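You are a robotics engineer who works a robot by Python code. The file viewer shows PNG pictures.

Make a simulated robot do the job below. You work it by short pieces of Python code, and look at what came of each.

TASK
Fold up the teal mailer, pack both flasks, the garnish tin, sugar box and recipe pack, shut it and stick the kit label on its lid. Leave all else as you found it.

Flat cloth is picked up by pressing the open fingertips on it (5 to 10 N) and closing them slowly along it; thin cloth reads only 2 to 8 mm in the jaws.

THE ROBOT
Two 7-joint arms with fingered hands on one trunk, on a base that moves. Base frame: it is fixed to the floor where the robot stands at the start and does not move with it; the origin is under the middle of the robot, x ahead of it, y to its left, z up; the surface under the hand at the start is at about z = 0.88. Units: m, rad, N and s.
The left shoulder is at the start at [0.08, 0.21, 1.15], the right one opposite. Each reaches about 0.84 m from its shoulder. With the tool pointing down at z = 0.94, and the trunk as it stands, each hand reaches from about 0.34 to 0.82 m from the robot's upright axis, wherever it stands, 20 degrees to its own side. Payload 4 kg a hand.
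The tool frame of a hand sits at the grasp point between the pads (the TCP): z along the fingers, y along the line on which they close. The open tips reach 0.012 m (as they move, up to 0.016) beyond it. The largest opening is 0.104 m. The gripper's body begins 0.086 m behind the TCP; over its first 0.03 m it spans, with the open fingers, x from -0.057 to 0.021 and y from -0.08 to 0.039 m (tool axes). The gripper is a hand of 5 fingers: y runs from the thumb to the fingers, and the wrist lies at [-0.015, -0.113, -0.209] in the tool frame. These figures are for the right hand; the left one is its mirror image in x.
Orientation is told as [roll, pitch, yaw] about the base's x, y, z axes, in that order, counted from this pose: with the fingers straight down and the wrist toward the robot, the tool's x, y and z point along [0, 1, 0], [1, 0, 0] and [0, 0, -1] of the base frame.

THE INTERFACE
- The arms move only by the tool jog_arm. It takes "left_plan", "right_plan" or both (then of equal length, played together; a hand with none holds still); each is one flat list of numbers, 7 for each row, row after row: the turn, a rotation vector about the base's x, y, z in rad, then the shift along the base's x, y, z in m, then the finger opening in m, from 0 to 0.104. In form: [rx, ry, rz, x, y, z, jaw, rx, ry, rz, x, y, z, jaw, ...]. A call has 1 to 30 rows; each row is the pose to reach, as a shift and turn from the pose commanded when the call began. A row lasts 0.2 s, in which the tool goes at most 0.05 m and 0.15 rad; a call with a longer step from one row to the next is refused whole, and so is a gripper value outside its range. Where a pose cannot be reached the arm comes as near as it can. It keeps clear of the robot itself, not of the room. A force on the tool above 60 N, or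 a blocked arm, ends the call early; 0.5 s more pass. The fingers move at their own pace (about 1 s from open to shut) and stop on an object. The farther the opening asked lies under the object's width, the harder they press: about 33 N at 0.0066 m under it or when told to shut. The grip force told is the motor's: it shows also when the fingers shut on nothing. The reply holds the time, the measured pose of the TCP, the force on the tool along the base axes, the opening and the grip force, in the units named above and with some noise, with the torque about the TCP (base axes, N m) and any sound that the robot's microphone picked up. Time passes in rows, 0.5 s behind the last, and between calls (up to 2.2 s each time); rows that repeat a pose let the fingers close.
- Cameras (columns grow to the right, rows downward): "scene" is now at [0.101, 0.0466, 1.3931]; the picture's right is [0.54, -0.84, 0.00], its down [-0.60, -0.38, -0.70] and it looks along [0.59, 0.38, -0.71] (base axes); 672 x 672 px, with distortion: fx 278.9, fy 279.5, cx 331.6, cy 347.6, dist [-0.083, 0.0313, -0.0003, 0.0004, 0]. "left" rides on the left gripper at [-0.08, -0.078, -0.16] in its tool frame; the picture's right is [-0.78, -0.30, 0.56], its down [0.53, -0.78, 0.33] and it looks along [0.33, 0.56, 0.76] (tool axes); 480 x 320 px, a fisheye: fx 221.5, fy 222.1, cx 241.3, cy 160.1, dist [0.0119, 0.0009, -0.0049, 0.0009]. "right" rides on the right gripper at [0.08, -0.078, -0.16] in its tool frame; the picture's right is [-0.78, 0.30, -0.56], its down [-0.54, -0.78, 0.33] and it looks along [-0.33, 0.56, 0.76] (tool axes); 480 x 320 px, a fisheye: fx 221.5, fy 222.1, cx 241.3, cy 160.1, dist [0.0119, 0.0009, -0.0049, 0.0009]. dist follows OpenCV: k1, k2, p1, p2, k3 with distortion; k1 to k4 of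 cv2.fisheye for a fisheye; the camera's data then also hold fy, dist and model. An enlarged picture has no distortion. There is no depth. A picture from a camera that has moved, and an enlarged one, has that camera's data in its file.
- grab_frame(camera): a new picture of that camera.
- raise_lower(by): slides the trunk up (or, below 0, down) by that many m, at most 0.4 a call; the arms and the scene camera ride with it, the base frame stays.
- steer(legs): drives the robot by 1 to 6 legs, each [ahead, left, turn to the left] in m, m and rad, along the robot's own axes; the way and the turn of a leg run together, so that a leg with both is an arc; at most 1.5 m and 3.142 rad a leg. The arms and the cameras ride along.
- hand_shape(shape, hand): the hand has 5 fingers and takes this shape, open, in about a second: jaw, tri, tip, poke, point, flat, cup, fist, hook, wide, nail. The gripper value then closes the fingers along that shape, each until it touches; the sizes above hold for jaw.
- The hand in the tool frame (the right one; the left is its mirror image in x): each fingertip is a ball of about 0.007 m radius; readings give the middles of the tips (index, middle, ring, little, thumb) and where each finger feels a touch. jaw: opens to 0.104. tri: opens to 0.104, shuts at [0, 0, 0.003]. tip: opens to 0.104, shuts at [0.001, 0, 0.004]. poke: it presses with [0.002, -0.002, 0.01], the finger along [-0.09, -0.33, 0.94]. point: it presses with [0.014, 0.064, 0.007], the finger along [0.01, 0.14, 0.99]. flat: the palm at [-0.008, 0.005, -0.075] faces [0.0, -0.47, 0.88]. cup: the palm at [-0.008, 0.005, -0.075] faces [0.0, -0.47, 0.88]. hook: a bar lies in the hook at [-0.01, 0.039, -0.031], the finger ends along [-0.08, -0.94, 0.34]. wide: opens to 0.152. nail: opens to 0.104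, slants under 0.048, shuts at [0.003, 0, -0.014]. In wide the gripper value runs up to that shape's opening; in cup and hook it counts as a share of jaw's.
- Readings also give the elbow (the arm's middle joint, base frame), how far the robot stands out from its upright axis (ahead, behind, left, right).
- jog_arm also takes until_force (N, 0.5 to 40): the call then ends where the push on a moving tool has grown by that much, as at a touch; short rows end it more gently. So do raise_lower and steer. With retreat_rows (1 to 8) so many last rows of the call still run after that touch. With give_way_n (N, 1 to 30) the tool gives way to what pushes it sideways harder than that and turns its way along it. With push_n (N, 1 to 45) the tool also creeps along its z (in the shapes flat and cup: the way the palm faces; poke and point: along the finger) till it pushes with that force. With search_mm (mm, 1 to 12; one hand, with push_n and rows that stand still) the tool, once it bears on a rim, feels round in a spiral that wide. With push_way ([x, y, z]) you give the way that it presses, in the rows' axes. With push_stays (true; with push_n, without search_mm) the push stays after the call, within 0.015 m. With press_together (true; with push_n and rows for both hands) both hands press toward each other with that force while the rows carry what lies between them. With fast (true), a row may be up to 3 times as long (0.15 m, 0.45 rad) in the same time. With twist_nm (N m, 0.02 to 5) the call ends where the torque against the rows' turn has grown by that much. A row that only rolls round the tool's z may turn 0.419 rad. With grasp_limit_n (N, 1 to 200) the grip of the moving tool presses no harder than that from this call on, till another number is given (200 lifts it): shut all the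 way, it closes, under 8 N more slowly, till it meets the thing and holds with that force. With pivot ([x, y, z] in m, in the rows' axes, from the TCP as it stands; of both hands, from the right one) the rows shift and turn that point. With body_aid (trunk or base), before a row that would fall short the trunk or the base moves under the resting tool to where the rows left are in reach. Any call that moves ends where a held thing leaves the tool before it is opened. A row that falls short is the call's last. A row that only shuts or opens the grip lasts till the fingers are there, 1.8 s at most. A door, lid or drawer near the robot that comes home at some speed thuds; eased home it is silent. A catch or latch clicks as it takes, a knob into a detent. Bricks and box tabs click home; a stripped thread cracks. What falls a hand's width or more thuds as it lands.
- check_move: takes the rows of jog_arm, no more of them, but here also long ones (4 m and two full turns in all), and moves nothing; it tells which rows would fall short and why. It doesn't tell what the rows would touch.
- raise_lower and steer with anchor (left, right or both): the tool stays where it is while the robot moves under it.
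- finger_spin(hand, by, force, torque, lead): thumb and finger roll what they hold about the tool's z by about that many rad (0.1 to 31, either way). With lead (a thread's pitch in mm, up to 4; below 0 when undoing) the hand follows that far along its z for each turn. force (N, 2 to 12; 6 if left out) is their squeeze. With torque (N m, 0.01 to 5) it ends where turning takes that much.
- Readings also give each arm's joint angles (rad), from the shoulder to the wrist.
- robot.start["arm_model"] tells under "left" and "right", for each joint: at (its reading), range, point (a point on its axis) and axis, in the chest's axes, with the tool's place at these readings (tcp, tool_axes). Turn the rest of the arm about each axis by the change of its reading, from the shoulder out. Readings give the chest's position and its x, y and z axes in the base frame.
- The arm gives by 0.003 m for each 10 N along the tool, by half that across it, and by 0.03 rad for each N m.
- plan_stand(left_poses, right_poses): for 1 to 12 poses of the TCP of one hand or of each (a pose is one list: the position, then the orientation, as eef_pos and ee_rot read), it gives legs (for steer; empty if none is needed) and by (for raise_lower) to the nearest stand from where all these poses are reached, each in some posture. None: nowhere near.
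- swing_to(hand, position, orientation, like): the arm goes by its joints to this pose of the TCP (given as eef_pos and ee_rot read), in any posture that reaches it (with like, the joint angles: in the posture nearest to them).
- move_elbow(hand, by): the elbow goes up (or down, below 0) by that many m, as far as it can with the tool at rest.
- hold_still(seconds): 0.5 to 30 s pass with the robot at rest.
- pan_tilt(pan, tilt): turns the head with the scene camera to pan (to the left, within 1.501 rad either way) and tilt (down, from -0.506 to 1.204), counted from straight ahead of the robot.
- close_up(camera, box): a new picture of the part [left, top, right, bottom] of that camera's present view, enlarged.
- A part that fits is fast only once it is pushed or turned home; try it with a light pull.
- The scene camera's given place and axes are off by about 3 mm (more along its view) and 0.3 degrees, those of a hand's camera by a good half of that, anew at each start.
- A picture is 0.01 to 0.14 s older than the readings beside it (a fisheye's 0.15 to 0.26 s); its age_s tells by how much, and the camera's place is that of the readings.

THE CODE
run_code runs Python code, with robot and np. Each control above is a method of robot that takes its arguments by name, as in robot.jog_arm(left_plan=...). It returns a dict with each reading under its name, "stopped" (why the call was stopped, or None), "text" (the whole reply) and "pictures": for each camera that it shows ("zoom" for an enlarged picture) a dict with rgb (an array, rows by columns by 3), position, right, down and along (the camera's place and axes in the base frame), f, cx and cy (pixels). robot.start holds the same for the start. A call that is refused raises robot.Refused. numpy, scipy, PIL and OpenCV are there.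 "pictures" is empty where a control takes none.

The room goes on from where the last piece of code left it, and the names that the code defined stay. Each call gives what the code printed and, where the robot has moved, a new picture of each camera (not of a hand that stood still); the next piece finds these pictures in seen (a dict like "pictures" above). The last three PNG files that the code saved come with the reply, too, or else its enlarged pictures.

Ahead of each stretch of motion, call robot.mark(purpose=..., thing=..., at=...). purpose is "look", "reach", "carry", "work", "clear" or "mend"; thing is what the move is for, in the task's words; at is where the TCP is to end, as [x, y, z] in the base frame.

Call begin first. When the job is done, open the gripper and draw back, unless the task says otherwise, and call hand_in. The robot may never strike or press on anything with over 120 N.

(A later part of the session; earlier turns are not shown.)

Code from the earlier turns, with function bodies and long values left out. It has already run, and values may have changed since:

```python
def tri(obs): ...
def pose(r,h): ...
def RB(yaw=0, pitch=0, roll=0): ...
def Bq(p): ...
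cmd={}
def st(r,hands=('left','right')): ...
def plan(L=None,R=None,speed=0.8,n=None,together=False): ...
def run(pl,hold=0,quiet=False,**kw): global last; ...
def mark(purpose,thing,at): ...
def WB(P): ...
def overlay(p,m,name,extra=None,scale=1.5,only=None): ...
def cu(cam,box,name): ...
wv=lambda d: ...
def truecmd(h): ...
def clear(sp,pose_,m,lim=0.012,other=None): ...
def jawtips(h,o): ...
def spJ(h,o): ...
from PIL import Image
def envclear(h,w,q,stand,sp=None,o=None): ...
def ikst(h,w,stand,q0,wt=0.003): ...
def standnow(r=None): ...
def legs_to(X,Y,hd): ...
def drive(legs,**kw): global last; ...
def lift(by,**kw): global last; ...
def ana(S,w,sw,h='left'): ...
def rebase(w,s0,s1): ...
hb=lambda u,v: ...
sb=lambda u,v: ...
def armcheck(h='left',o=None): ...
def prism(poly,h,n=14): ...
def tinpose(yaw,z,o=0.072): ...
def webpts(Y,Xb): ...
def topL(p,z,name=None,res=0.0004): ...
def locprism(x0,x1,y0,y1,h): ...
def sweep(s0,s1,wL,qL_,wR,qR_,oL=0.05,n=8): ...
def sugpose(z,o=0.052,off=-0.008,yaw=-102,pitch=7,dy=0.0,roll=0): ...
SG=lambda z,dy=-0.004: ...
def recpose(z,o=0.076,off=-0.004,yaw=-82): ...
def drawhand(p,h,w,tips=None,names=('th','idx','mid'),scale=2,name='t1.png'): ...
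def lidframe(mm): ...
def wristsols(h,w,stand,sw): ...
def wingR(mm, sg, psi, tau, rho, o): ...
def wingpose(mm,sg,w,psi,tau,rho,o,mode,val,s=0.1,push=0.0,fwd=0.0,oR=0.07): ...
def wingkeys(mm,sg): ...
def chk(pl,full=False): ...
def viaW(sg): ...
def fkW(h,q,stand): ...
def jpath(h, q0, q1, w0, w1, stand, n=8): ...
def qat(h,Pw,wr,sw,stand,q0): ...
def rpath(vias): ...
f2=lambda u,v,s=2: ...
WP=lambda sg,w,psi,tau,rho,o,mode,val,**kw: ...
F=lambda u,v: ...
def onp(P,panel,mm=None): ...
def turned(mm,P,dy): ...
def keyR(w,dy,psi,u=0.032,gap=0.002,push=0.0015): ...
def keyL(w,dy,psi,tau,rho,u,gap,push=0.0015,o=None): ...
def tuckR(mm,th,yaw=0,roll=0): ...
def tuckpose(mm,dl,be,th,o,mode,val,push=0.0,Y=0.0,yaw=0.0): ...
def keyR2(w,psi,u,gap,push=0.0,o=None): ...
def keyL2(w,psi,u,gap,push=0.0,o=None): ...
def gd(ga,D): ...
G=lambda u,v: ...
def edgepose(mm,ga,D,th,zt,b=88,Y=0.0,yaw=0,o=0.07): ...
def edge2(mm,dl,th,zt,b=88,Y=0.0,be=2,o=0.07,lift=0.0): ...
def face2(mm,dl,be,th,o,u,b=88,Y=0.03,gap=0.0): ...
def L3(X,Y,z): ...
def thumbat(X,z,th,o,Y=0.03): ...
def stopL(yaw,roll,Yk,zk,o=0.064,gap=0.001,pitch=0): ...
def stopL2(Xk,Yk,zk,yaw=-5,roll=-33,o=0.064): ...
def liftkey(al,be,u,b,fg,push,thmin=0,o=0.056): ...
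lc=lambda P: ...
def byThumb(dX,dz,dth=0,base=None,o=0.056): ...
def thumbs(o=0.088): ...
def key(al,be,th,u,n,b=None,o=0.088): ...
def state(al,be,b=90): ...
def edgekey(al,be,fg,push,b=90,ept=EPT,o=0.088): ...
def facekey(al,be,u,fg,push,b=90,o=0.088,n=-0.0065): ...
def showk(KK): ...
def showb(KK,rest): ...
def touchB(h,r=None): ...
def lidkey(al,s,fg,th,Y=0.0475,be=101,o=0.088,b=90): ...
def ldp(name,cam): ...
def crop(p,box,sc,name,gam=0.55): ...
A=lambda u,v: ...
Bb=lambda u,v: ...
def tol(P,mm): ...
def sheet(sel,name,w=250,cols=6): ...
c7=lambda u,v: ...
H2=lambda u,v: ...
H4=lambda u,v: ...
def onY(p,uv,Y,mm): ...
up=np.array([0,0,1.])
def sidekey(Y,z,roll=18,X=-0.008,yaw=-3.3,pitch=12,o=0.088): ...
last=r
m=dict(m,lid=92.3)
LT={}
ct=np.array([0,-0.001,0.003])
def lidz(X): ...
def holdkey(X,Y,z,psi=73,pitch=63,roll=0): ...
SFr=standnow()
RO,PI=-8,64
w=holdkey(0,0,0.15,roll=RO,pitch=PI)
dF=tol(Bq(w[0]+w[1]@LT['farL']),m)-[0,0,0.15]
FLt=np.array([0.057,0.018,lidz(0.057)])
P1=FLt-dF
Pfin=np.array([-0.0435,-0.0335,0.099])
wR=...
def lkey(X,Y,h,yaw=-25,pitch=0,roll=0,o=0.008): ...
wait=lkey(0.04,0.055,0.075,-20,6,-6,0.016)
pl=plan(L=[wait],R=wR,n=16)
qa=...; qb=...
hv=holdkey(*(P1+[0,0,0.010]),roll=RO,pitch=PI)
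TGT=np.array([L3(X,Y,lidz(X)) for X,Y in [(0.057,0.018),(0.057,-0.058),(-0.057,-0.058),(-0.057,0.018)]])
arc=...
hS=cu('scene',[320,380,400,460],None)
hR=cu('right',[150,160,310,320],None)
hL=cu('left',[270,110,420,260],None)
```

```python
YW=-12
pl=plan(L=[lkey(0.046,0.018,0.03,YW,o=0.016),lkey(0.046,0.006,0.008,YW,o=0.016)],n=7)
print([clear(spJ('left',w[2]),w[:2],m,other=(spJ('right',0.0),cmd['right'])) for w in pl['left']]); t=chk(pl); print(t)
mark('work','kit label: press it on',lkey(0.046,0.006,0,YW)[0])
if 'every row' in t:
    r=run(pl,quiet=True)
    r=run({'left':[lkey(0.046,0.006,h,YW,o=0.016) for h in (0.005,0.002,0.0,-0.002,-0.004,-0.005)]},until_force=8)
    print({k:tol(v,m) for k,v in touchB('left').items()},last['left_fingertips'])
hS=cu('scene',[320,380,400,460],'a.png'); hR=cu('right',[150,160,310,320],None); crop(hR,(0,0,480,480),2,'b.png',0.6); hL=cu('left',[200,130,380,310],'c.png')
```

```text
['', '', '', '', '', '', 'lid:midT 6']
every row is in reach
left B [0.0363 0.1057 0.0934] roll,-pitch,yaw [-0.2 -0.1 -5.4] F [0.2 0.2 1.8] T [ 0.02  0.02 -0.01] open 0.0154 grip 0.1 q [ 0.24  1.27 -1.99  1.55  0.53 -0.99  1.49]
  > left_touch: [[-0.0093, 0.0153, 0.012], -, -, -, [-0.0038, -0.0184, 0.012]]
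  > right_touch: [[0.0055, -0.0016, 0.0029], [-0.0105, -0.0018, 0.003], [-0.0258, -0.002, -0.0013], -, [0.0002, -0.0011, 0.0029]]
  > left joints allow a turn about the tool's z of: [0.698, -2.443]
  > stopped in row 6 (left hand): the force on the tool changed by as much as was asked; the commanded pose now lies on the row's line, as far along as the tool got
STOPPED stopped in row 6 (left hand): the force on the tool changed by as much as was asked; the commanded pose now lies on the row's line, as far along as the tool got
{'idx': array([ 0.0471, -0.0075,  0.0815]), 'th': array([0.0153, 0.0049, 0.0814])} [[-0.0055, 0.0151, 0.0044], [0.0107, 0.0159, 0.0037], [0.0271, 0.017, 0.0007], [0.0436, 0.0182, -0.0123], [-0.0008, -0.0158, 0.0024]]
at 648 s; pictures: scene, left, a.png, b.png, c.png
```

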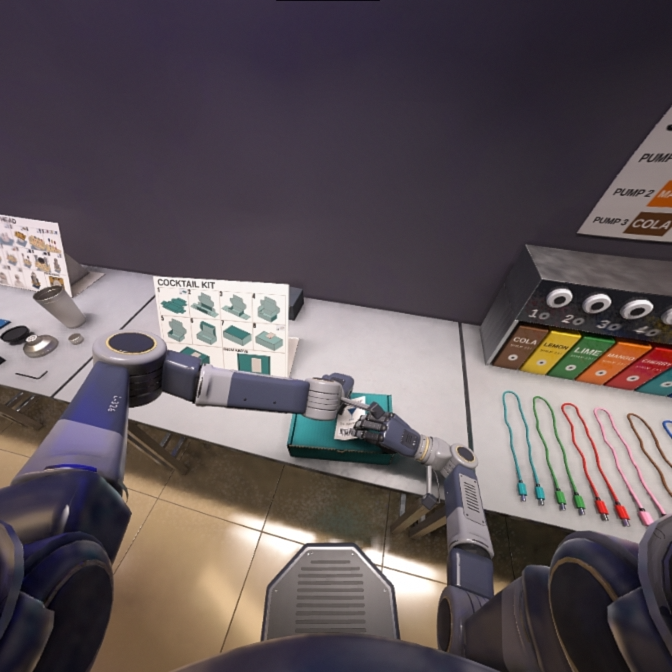

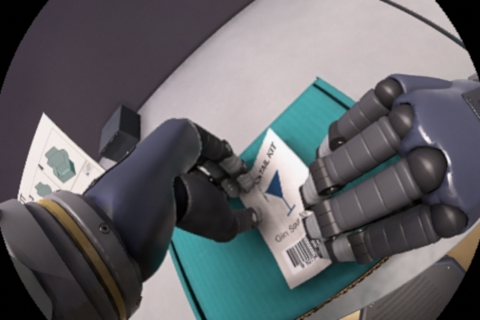

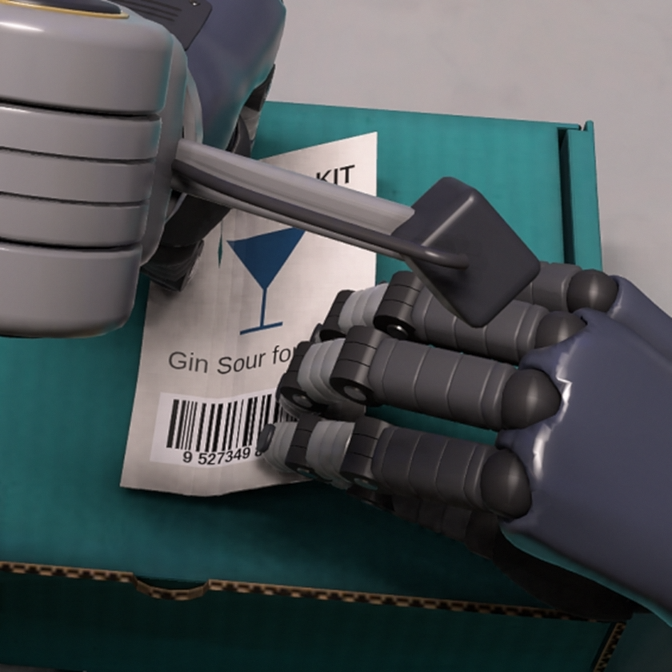

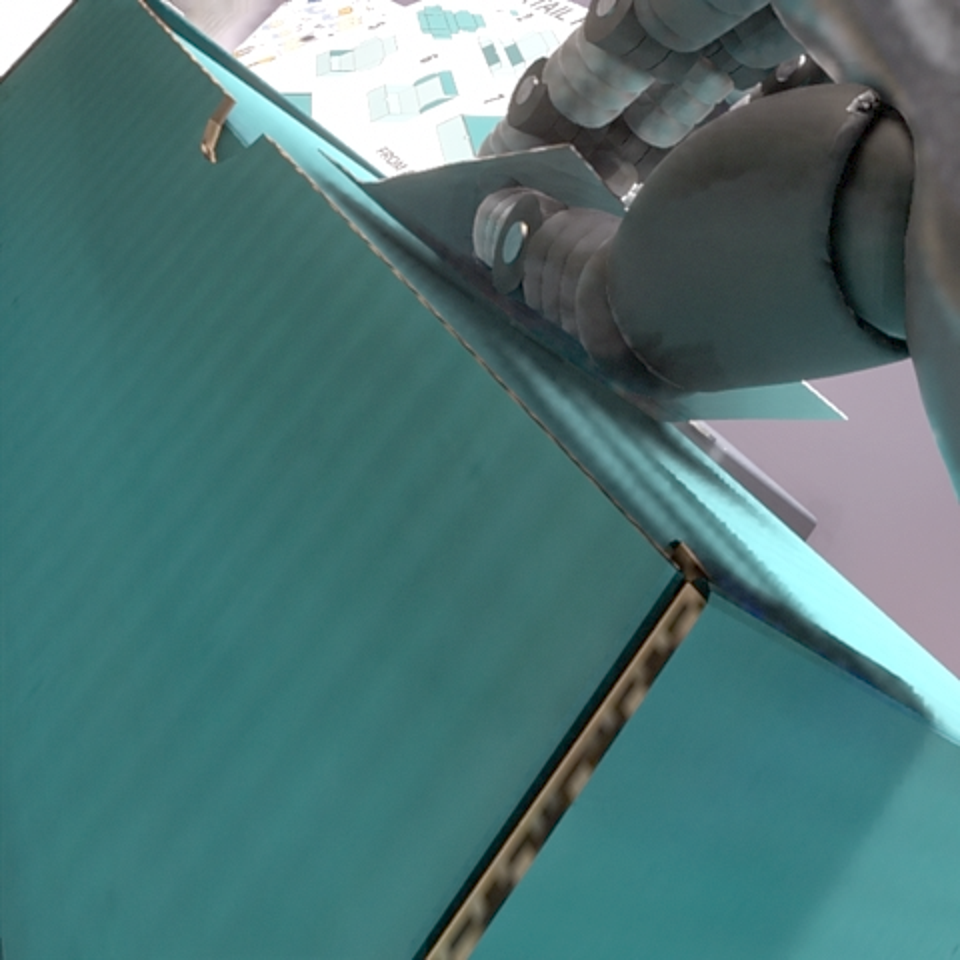

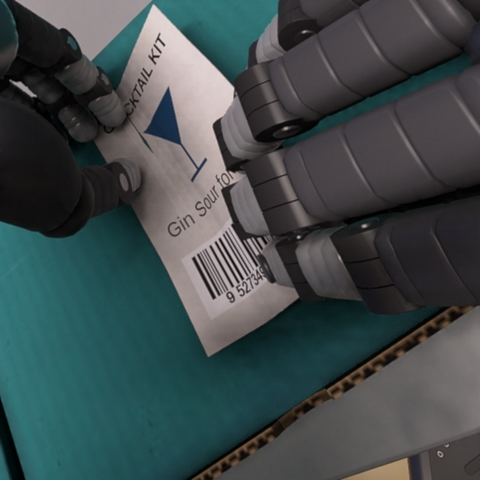

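```python
c=cmd['right']; hd=wv([np.cos(np.radians(m['yaw']+80)),np.sin(np.radians(m['yaw']+80)),0])
mark('clear','kit label',c[0]-hd*0.12+up*0.04)
r=run({'right':[(c[0]+up*0.003,c[1],0.009),(c[0]+up*0.005,c[1],0.016),(c[0]+up*0.005,c[1],0.016)]},quiet=True); print(r['stopped'],r['right_opening'],r.get('right_touch'))
wv_=[(c[0]+up*0.006-hd*0.03,c[1],0.016),(c[0]+up*0.012-hd*0.065,c[1],0.02),(c[0]+up*0.04-hd*0.125,RB(m['yaw']+66,56,0),0.04)]
pl=plan(R=wv_,n=9); print([clear(spJ('right',w[2]),w[:2],m,lim=0.006) for w in pl['right']]); t=chk(pl); print(t)
if 'every row' in t and not r['stopped']: r=run(pl)
hS=cu('scene',[320,380,400,460],'a.png'); hL=cu('left',[200,130,380,310],None); overlay(hL,m,'b.png',extra=TGT,scale=2,only=['lid'])
hR=cu('right',[130,130,290,290],None); crop(hR,(0,0,480,480),2,'c.png',0.7)
```

```text
None 0.0183 [None, None, None, None, [0.0, -0.0134, 0.0028]]
['lid:thT 6', '', '', '', '', '', '', '', '']
every row is in reach
right B [-0.0403 -0.0666  0.1416] roll,-pitch,yaw [  0.1 -56.2  72.8] F [-0.1  0.  -0.2] T [ 0.01 -0.01 -0.02] open 0.0428 grip 0.0 q [ 0.48 -0.05  0.3   1.44  1.6  -1.85 -1.74]
  > right_touch: [-, -, -, -, [0.0004, -0.0251, 0.0031]]
  > right joints allow a turn about the tool's z of: [1.047, -0.349]
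at 653 s; pictures: scene, right, a.png, b.png, c.png
```

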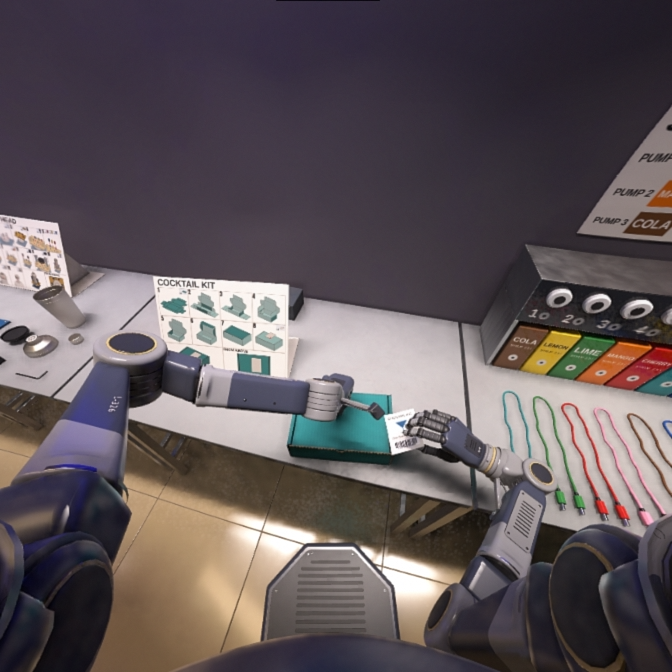

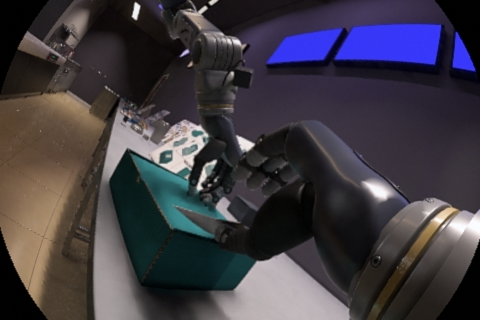

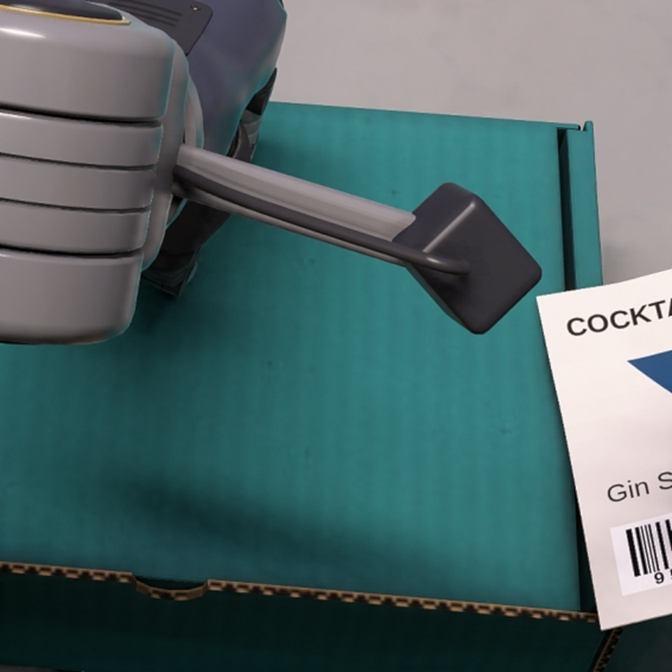

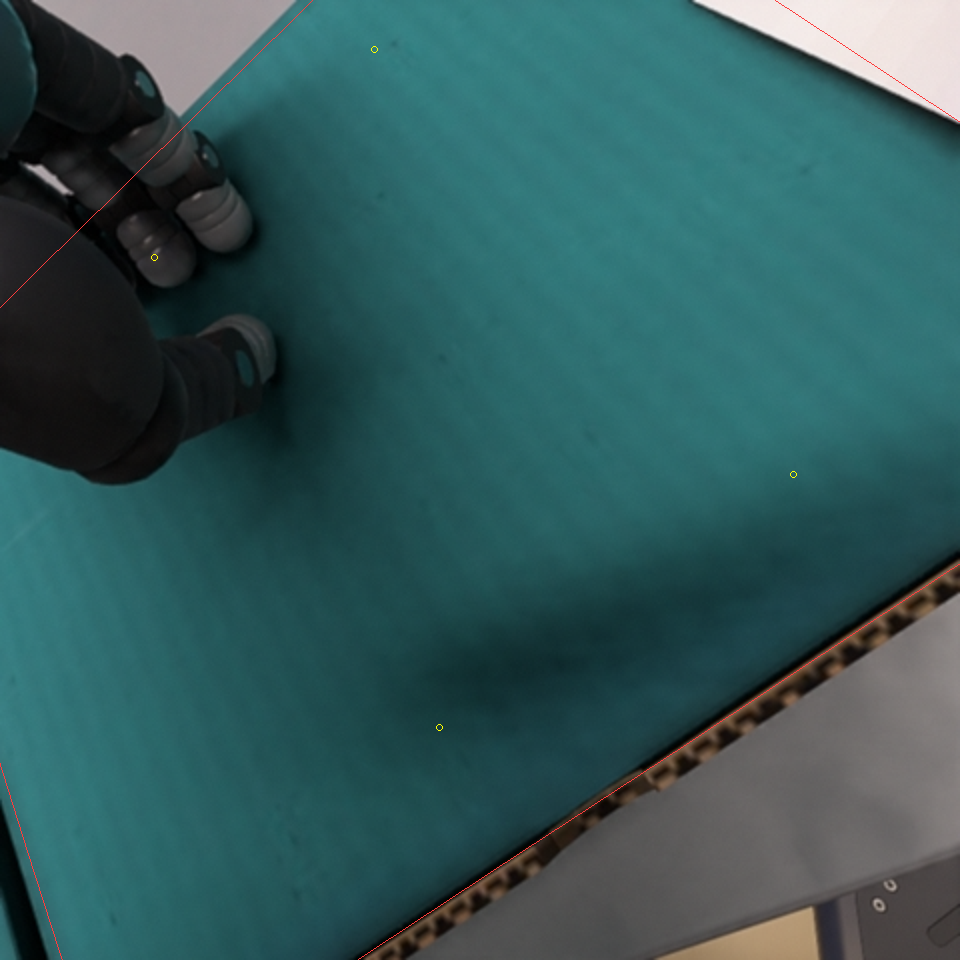

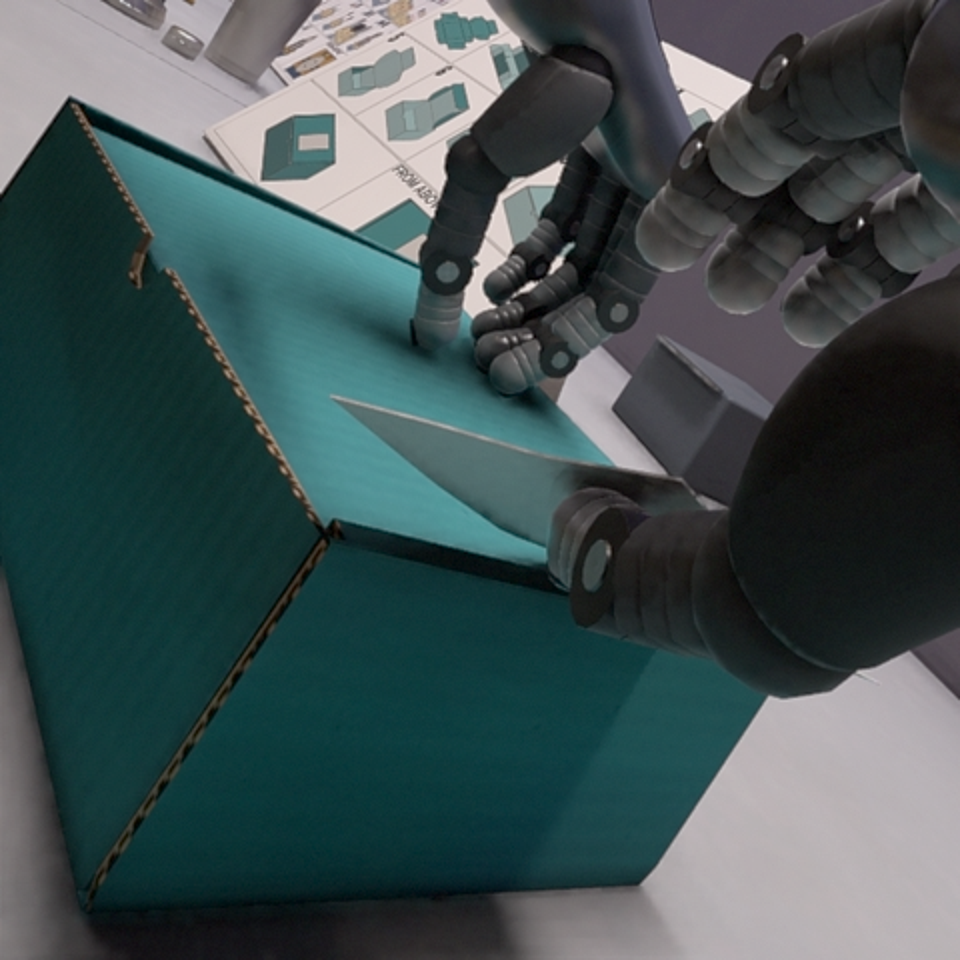

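```python
r=robot.hold_still(seconds=1.0); last=r; st(r)
hS=cu('scene',[365,385,455,475],None); Image.fromarray(hS['rgb']).resize((1008,1008),Image.BICUBIC).save('a.png')
hR=cu('right',[165,170,315,320],None); crop(hR,(0,0,480,480),2,'b.png',0.7)
hL=cu('left',[290,60,440,210],None); crop(hL,(0,0,480,480),2,'c.png',0.9)
```

```text
left B [0.0346 0.1066 0.0916] roll,-pitch,yaw [-0.2 -0.1 -5.4] F [-0.9 -0.7  0. ] T [ 0.01 -0.01  0.01] open 0.0175 grip 0.0 q [ 0.24  1.26 -1.99  1.55  0.53 -0.99  1.49]
right B [-0.0403 -0.0664  0.1416] roll,-pitch,yaw [ -0.1 -56.3  72.9] F [-0.4 -0.3  0.6] T [-0.01  0.    0.01] open 0.0412 grip 0.0 q [ 0.48 -0.05  0.3   1.44  1.6  -1.85 -1.74]
  > left_mean force: [0.15, 0.03, 0.08]
  > right_mean force: [0.08, 0.05, 0.0]
  > right_touch: [-, -, -, -, [0.0001, -0.023, 0.003]]
at 654 s; pictures: scene, a.png, b.png, c.png
```

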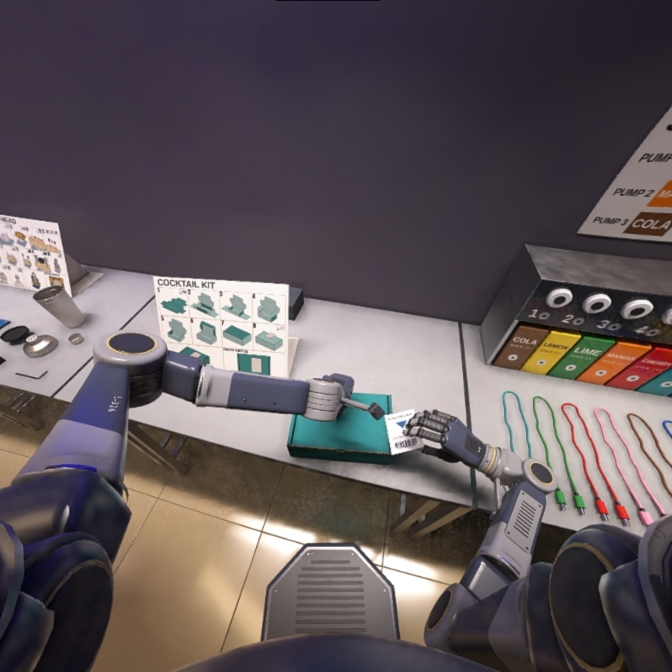

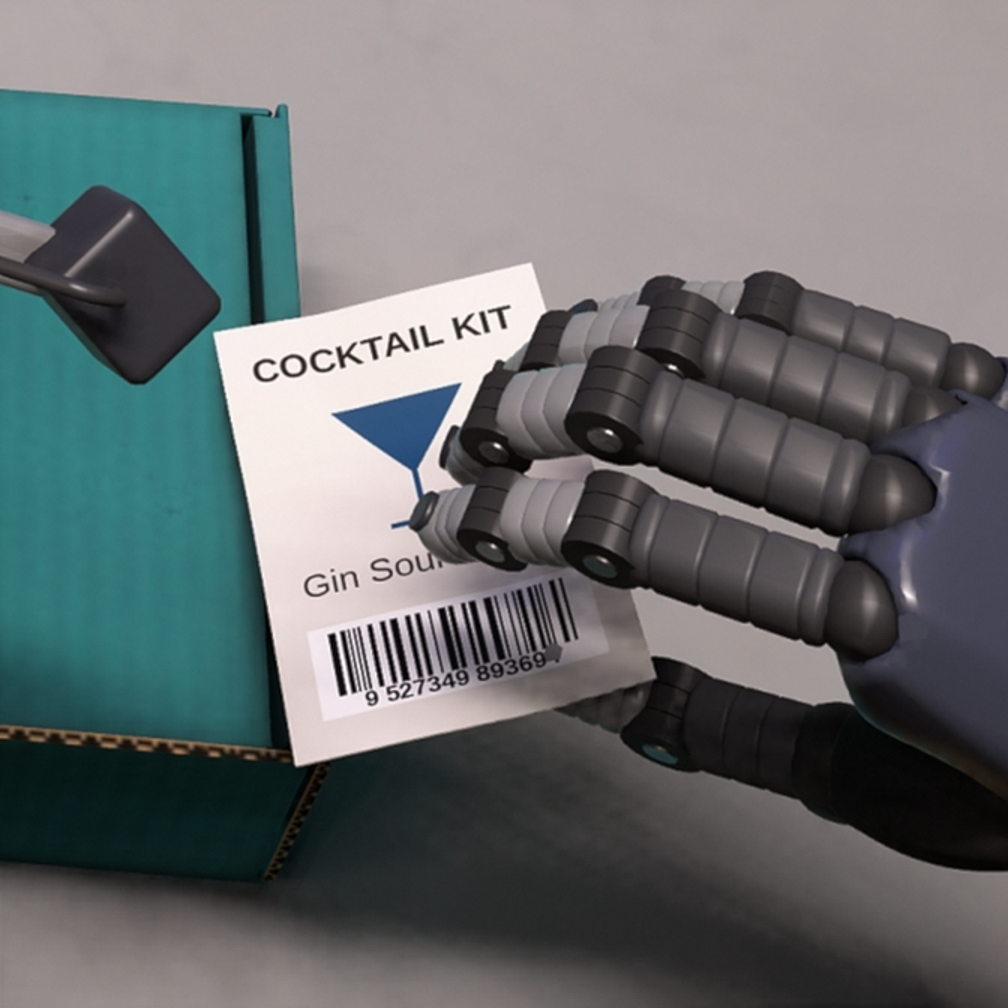

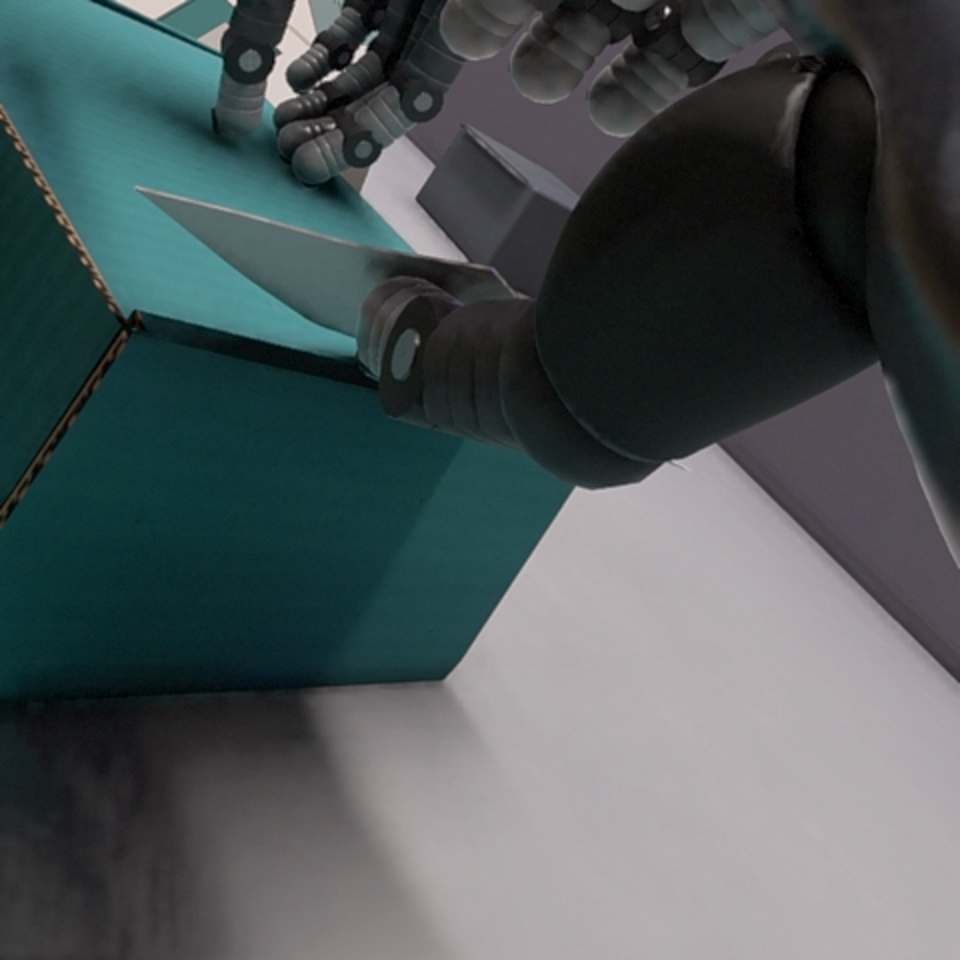

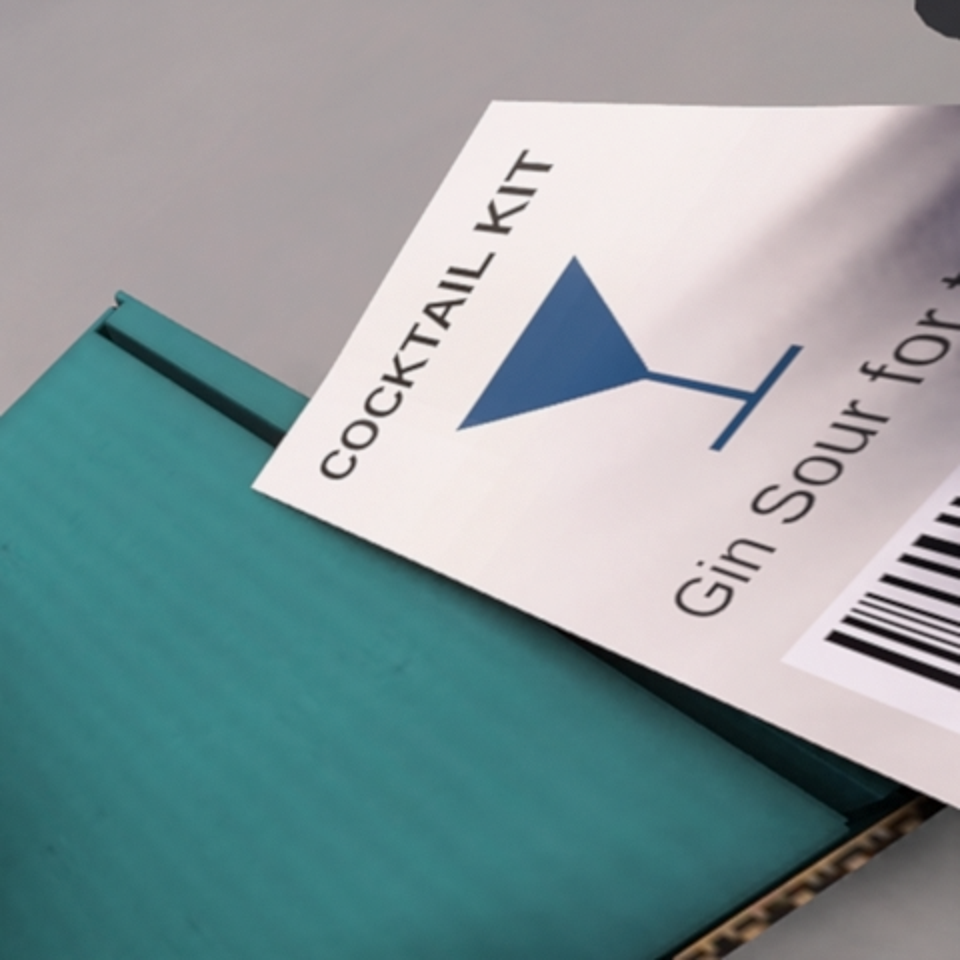

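```python
S5=lambda u,v:((u+.5)/1.5-.5,(v+.5)/1.5-.5)
LN={}
for k,v in {'nearL':[(hS,*S5(295,766)),(hR,*H2(135,187))],'nearR':[(hS,*S5(654,680)),(hR,*H2(490,268))],'farL':[(hS,*S5(213,331)),(hL,*H2(252,487))],'farR':[(hS,*S5(531,263)),(hL,*H2(492,100)),(hR,*H2(692,471))]}.items():
    X,e=tri(v); LN[k]=Bq(X); print(k,tol(Bq(X),m),e)
p,R=pose(last,'right'); tc=touchB('right')['th']; print('thumb contact',tol(tc,m),{k:np.linalg.norm(v-tc).round(4) for k,v in LN.items()})
ey=LN['nearL']-LN['nearR']; ey/=np.linalg.norm(ey); ex=LN['farR']-LN['nearR']; ex-=ey*(ex@ey); ex/=np.linalg.norm(ex); print('contact on label',(tc-LN['nearR'])@ex,(tc-LN['nearR'])@ey,'near edge heading',np.degrees(np.arctan2(ey[1],ey[0]))-m['yaw'])
w=byThumb(0,0,0,base=cmd['right'],o=0.04); T0=p+R@jawtips('right',0.04)[4]; pc=T0-R@jawtips('right',0.0)[4]
T=Bq(pc+jawtips('right',0.0)@R.T)-LN['nearR']; print(np.c_[T@ex,T@ey,T@np.cross(ex,ey)].round(4))
```

```text
nearL [-0.0881 -0.1166  0.1028] [0.0003 0.0003]
nearR [-0.0753 -0.185   0.1343] [0.0011 0.0011]
farL [ 0.0212 -0.1058  0.0834] [0.0001 0.0001]
farR [ 0.035  -0.1775  0.1058] [0.0011 0.0006 0.0009]
thumb contact [-0.0662 -0.1665  0.1208] {'nearL': np.float64(0.0574), 'nearR': np.float64(0.0246), 'farL': np.float64(0.1128), 'farR': np.float64(0.1029)}
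contact on label 0.01339290746743275 0.020573392592962172 near edge heading 100.62125990998531
[[ 0.0091  0.0249  0.008 ]
 [ 0.0236  0.0161  0.008 ]
 [ 0.0353  0.0045  0.0094]
 [ 0.0421 -0.0133  0.0125]
 [ 0.0131  0.0198 -0.0068]]
at 654 s; pictures: none, as the robot has not moved
```

```python
truecmd('left'); c=cmd['right']; R=c[1]; T0=c[0]+R@jawtips('right',0.04)[4]
cl=[(T0-R@jawtips('right',o)[4],R,o) for o in (0.032,0.022,0.012,0.004,0.0,0.0)]
mark('mend','kit label: pinch it again',cl[-1][0])
r=run({'right':cl},grasp_limit_n=5)
c=cmd['right']; PS=56
wR=[(c[0]+up*0.03,c[1],0.0),holdkey(-0.055,-0.10,0.168,psi=PS+3,pitch=64,roll=-5)]
wait=lkey(0.041,0.06,0.06,-10,4,-4,0.066)
pl=plan(L=[(cmd['left'][0]+up*0.025,cmd['left'][1],0.03),wait],R=wR,n=8); t=chk(pl); print(t)
print([clear(spJ('right',b[2]),b[:2],m,other=(spJ('left',a[2]),a[:2])) for a,b in zip(pl['left'],pl['right'])])
tt=last.get('right_touch')
if 'every row' in t and tt and tt[0] is not None:
    mark('mend','kit label: lay it on the lid again',holdkey(*Pfin,psi=PS)[0]); r=run(pl,hold=1)
hS=cu('scene',[345,375,435,465],None); Image.fromarray(hS['rgb']).resize((1008,1008),Image.BICUBIC).save('a.png')
hR=cu('right',[165,165,320,320],None); crop(hR,(0,0,480,480),2,'b.png',0.7)
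hL=cu('left',[290,70,450,230],None); crop(hL,(0,0,480,480),2,'c.png',0.9)
```

```text
left commanded [0.0341 0.1069 0.0914] was [0.0363 0.1057 0.0934]
right B [-0.0445 -0.0774  0.1249] roll,-pitch,yaw [ -0.1 -56.3  72.9] F [-0.4 -0.7 -0.2] T [0.01 0.01 0.  ] open 0.0229 grip 4.8 q [ 0.5  -0.04  0.33  1.37  1.57 -1.89 -1.8 ]
  > right_touch: [-, -, -, -, [0.0008, -0.0079, 0.0004]]
  > right joints allow a turn about the tool's z of: [1.222, -0.175]
every row is in reach
['', '', '', '', '', '', '', '']
at 658 s; pictures: scene, right, a.png, b.png, c.png
```

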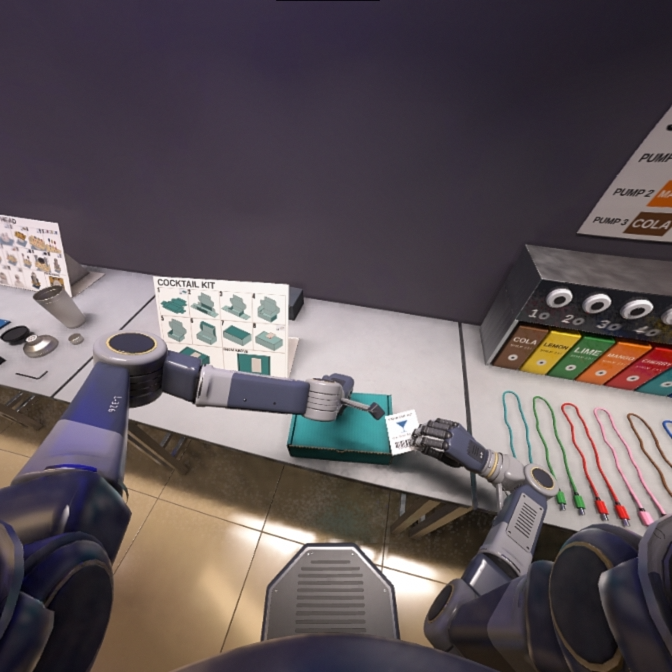

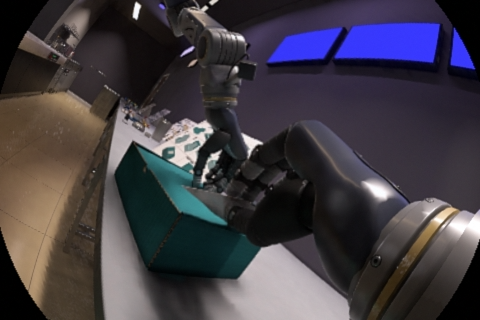

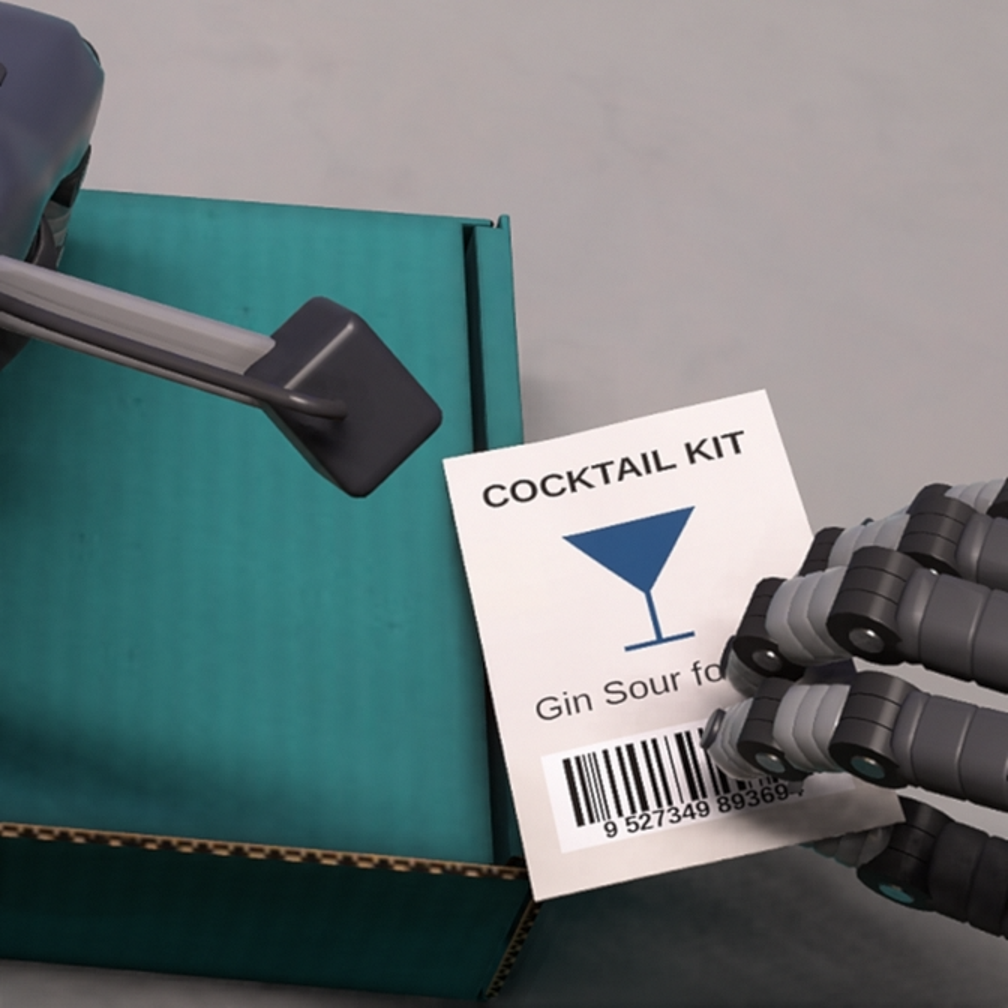

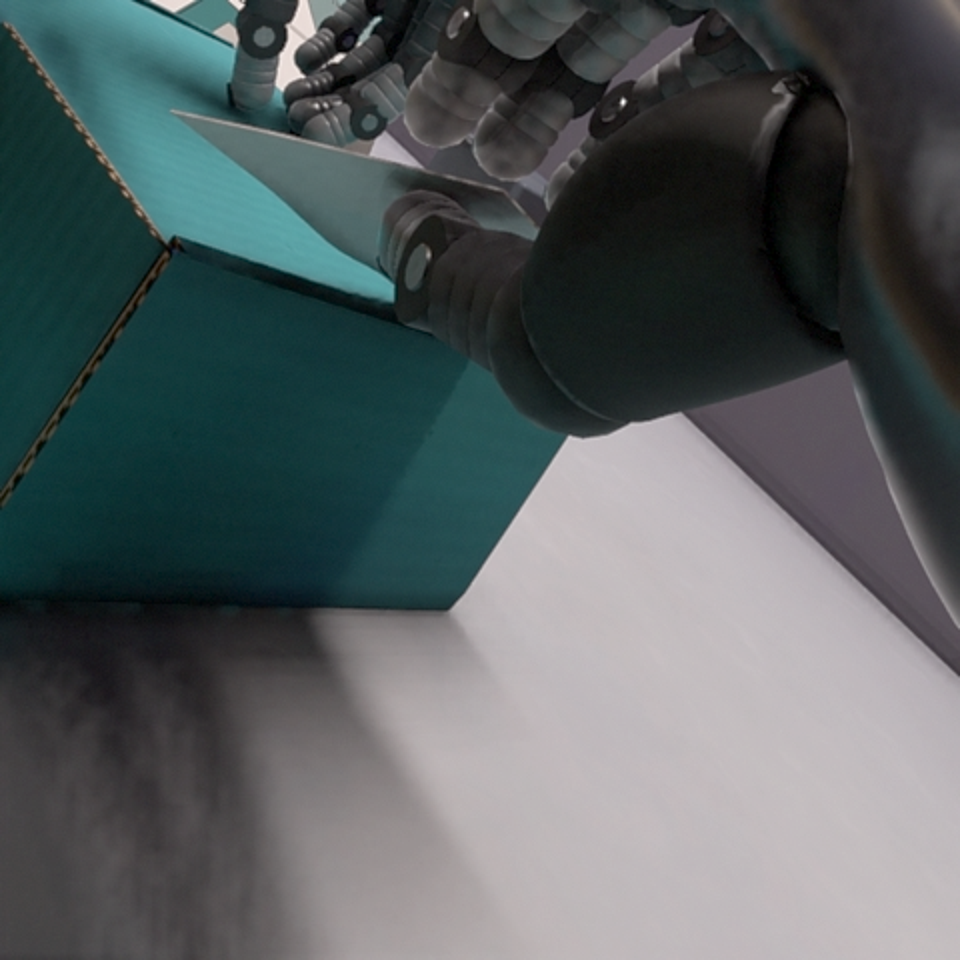

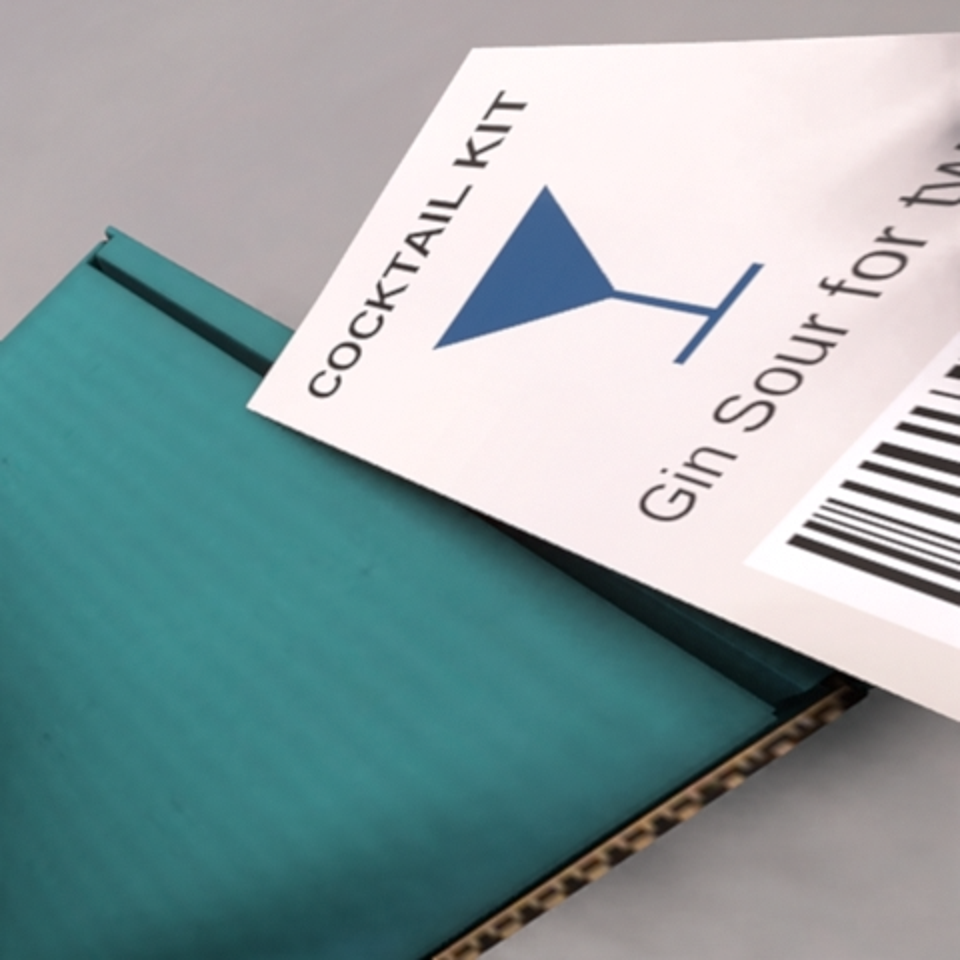

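```python
c=cmd['right']
r=run({'right':[(c[0],c[1],0.0)]*2},grasp_limit_n=10); print(last['right_fingertips'])
hR=cu('right',[165,165,320,320],None); crop(hR,(0,0,480,480),2,'b.png',0.7)
hS=cu('scene',[345,375,435,465],None); Image.fromarray(hS['rgb']).resize((1008,1008),Image.BICUBIC).save('a.png')
```

```text
right B [-0.0446 -0.0773  0.1249] roll,-pitch,yaw [ -0.1 -56.3  72.9] F [-0.3  0.   0.1] T [-0.   -0.01 -0.01] open 0.0058 grip 9.9 q [ 0.5  -0.04  0.33  1.37  1.57 -1.89 -1.8 ]
  > left_mean force: [-0.17, -0.02, 0.5]
  > right_mean force: [0.19, 0.03, -0.02]
  > right_touch: [[0.0073, 0.0007, 0.0028], -, [-0.0267, -0.0003, -0.0008], -, [-0.0005, -0.0002, 0.0014]]
  > right joints allow a turn about the tool's z of: [1.222, -0.175]
[[0.0061, 0.0062, 0.0037], [-0.0111, 0.0066, 0.0035], [-0.0283, 0.0041, -0.0003], [-0.0436, 0.0066, -0.012], [0.001, -0.0058, 0.001]]
at 659 s; pictures: scene, right, b.png, a.png
```

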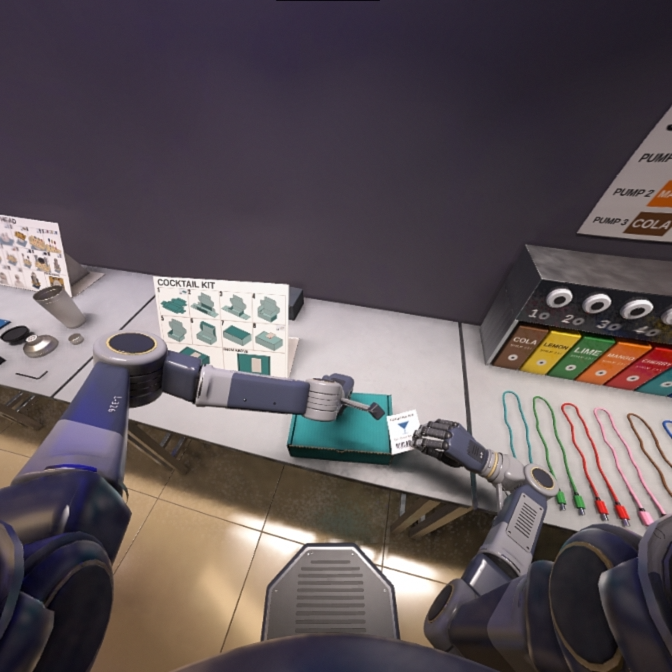

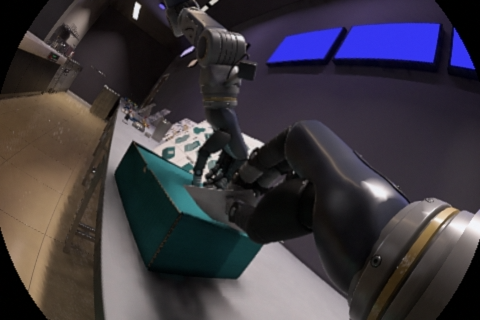

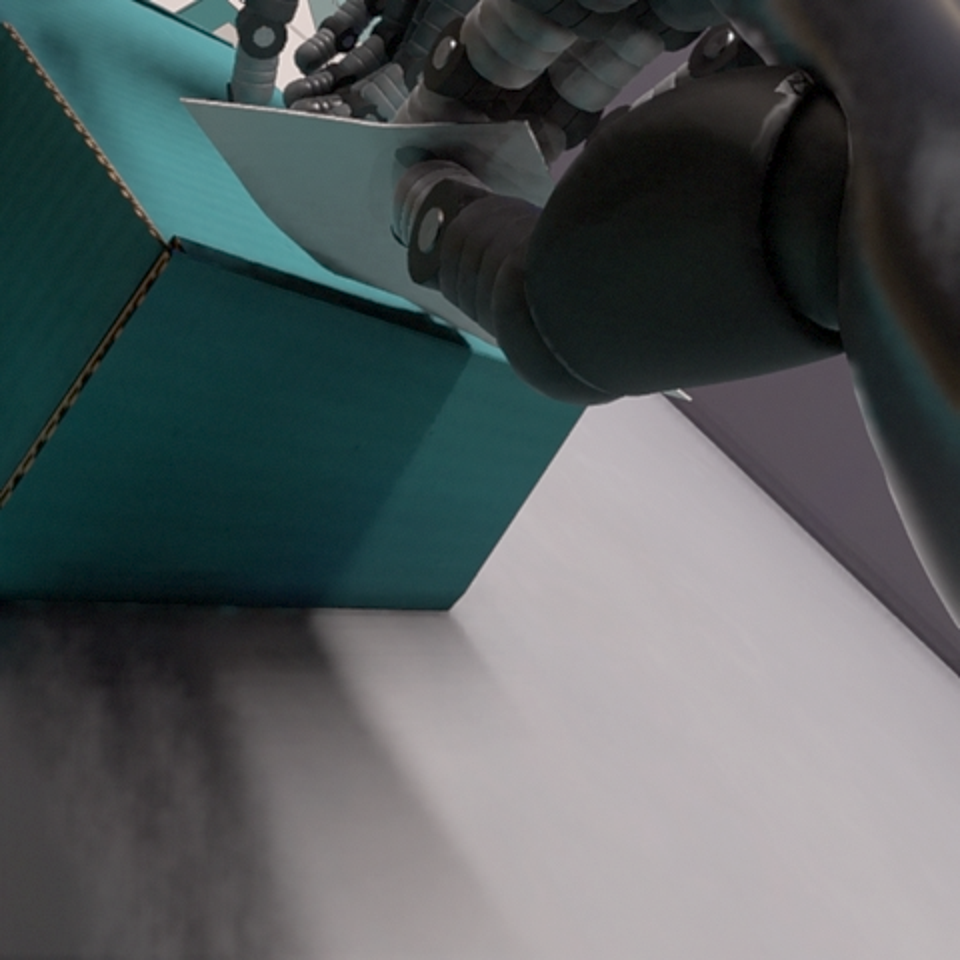

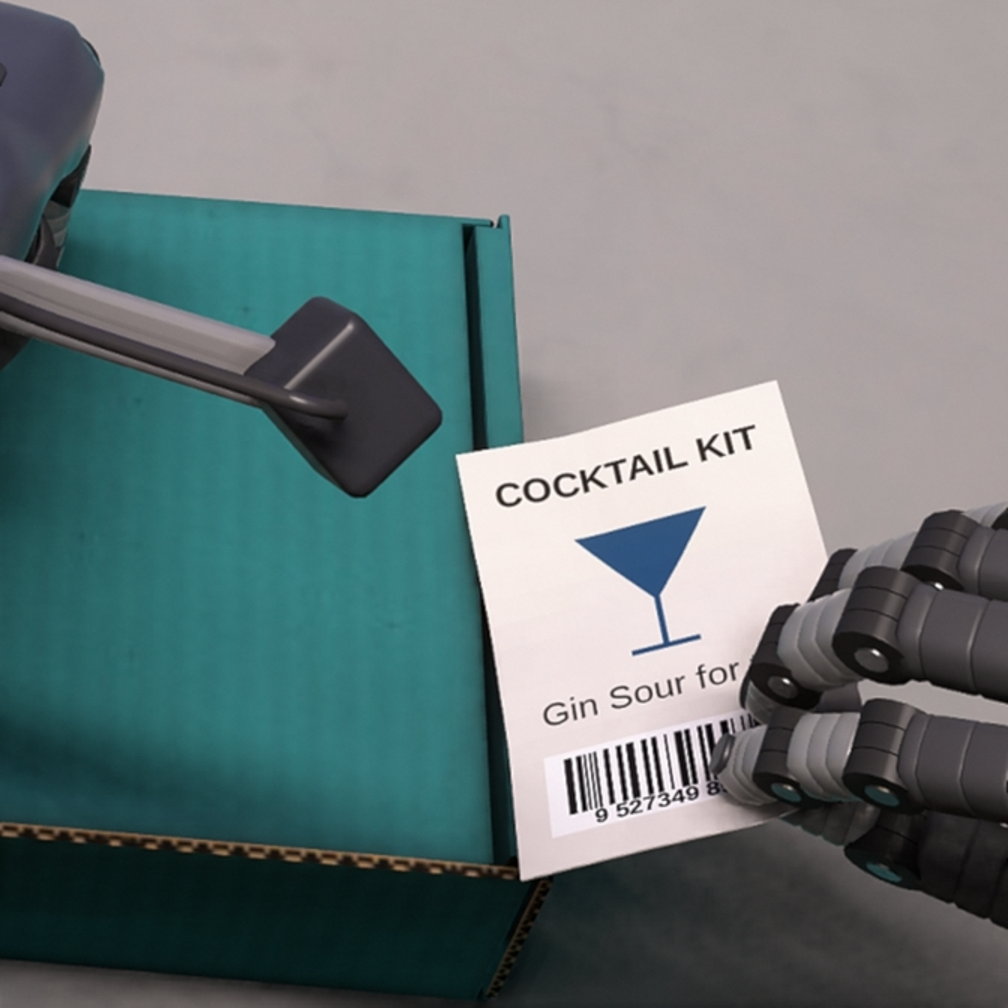

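```python
c=cmd['right']
wR=[(c[0]+up*0.035,c[1],0.0),holdkey(-0.05,-0.075,0.172,psi=PS+2,pitch=66,roll=-5)]
pl=plan(L=[(cmd['left'][0]+up*0.025,cmd['left'][1],0.03),wait],R=wR,n=9); t=chk(pl); print(t)
print([clear(spJ('right',b[2]),b[:2],m,other=(spJ('left',a[2]),a[:2])) for a,b in zip(pl['left'],pl['right'])])
if 'every row' in t:
    mark('mend','kit label: lay it on the lid again',holdkey(*Pfin,psi=PS)[0]); r=run(pl,hold=1)
hS=cu('scene',[325,370,415,460],None); Image.fromarray(hS['rgb']).resize((1008,1008),Image.BICUBIC).save('a.png')
hR=cu('right',[165,165,320,320],None); crop(hR,(0,0,480,480),2,'b.png',0.7)
hL=cu('left',[280,70,440,230],None); crop(hL,(0,0,480,480),2,'c.png',0.9)
```

```text
every row is in reach
['', '', '', '', '', '', '', '', '']
left B [-0.004   0.1621  0.1492] roll,-pitch,yaw [-3.8 -3.7 -3. ] F [-0.1  0.4  0.8] T [-0.01  0.03  0.02] open 0.0629 grip 0.1 q [ 0.55  1.35 -2.    1.9   0.45 -1.03  1.55]
right B [-0.0361  0.0147  0.1736] roll,-pitch,yaw [-12.3 -65.5  75.7] F [ 0.2 -0.4 -0.1] T [-0.    0.02 -0.03] open 0.0034 grip 10.2 q [ 0.4  -0.26  0.06  1.58  1.85 -1.47 -1.94]
  > right_touch: [[0.0072, 0.0009, 0.0031], [-0.0102, -0.0001, 0.0016], [-0.0269, -0.0007, -0.0011], -, [0.0003, 0.0004, 0.0017]]
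  > left joints allow a turn about the tool's z of: [6.283, -2.094]
  > right joints allow a turn about the tool's z of: [1.396, -1.745]
at 661 s; pictures: scene, right, left, a.png, b.png, c.png
```

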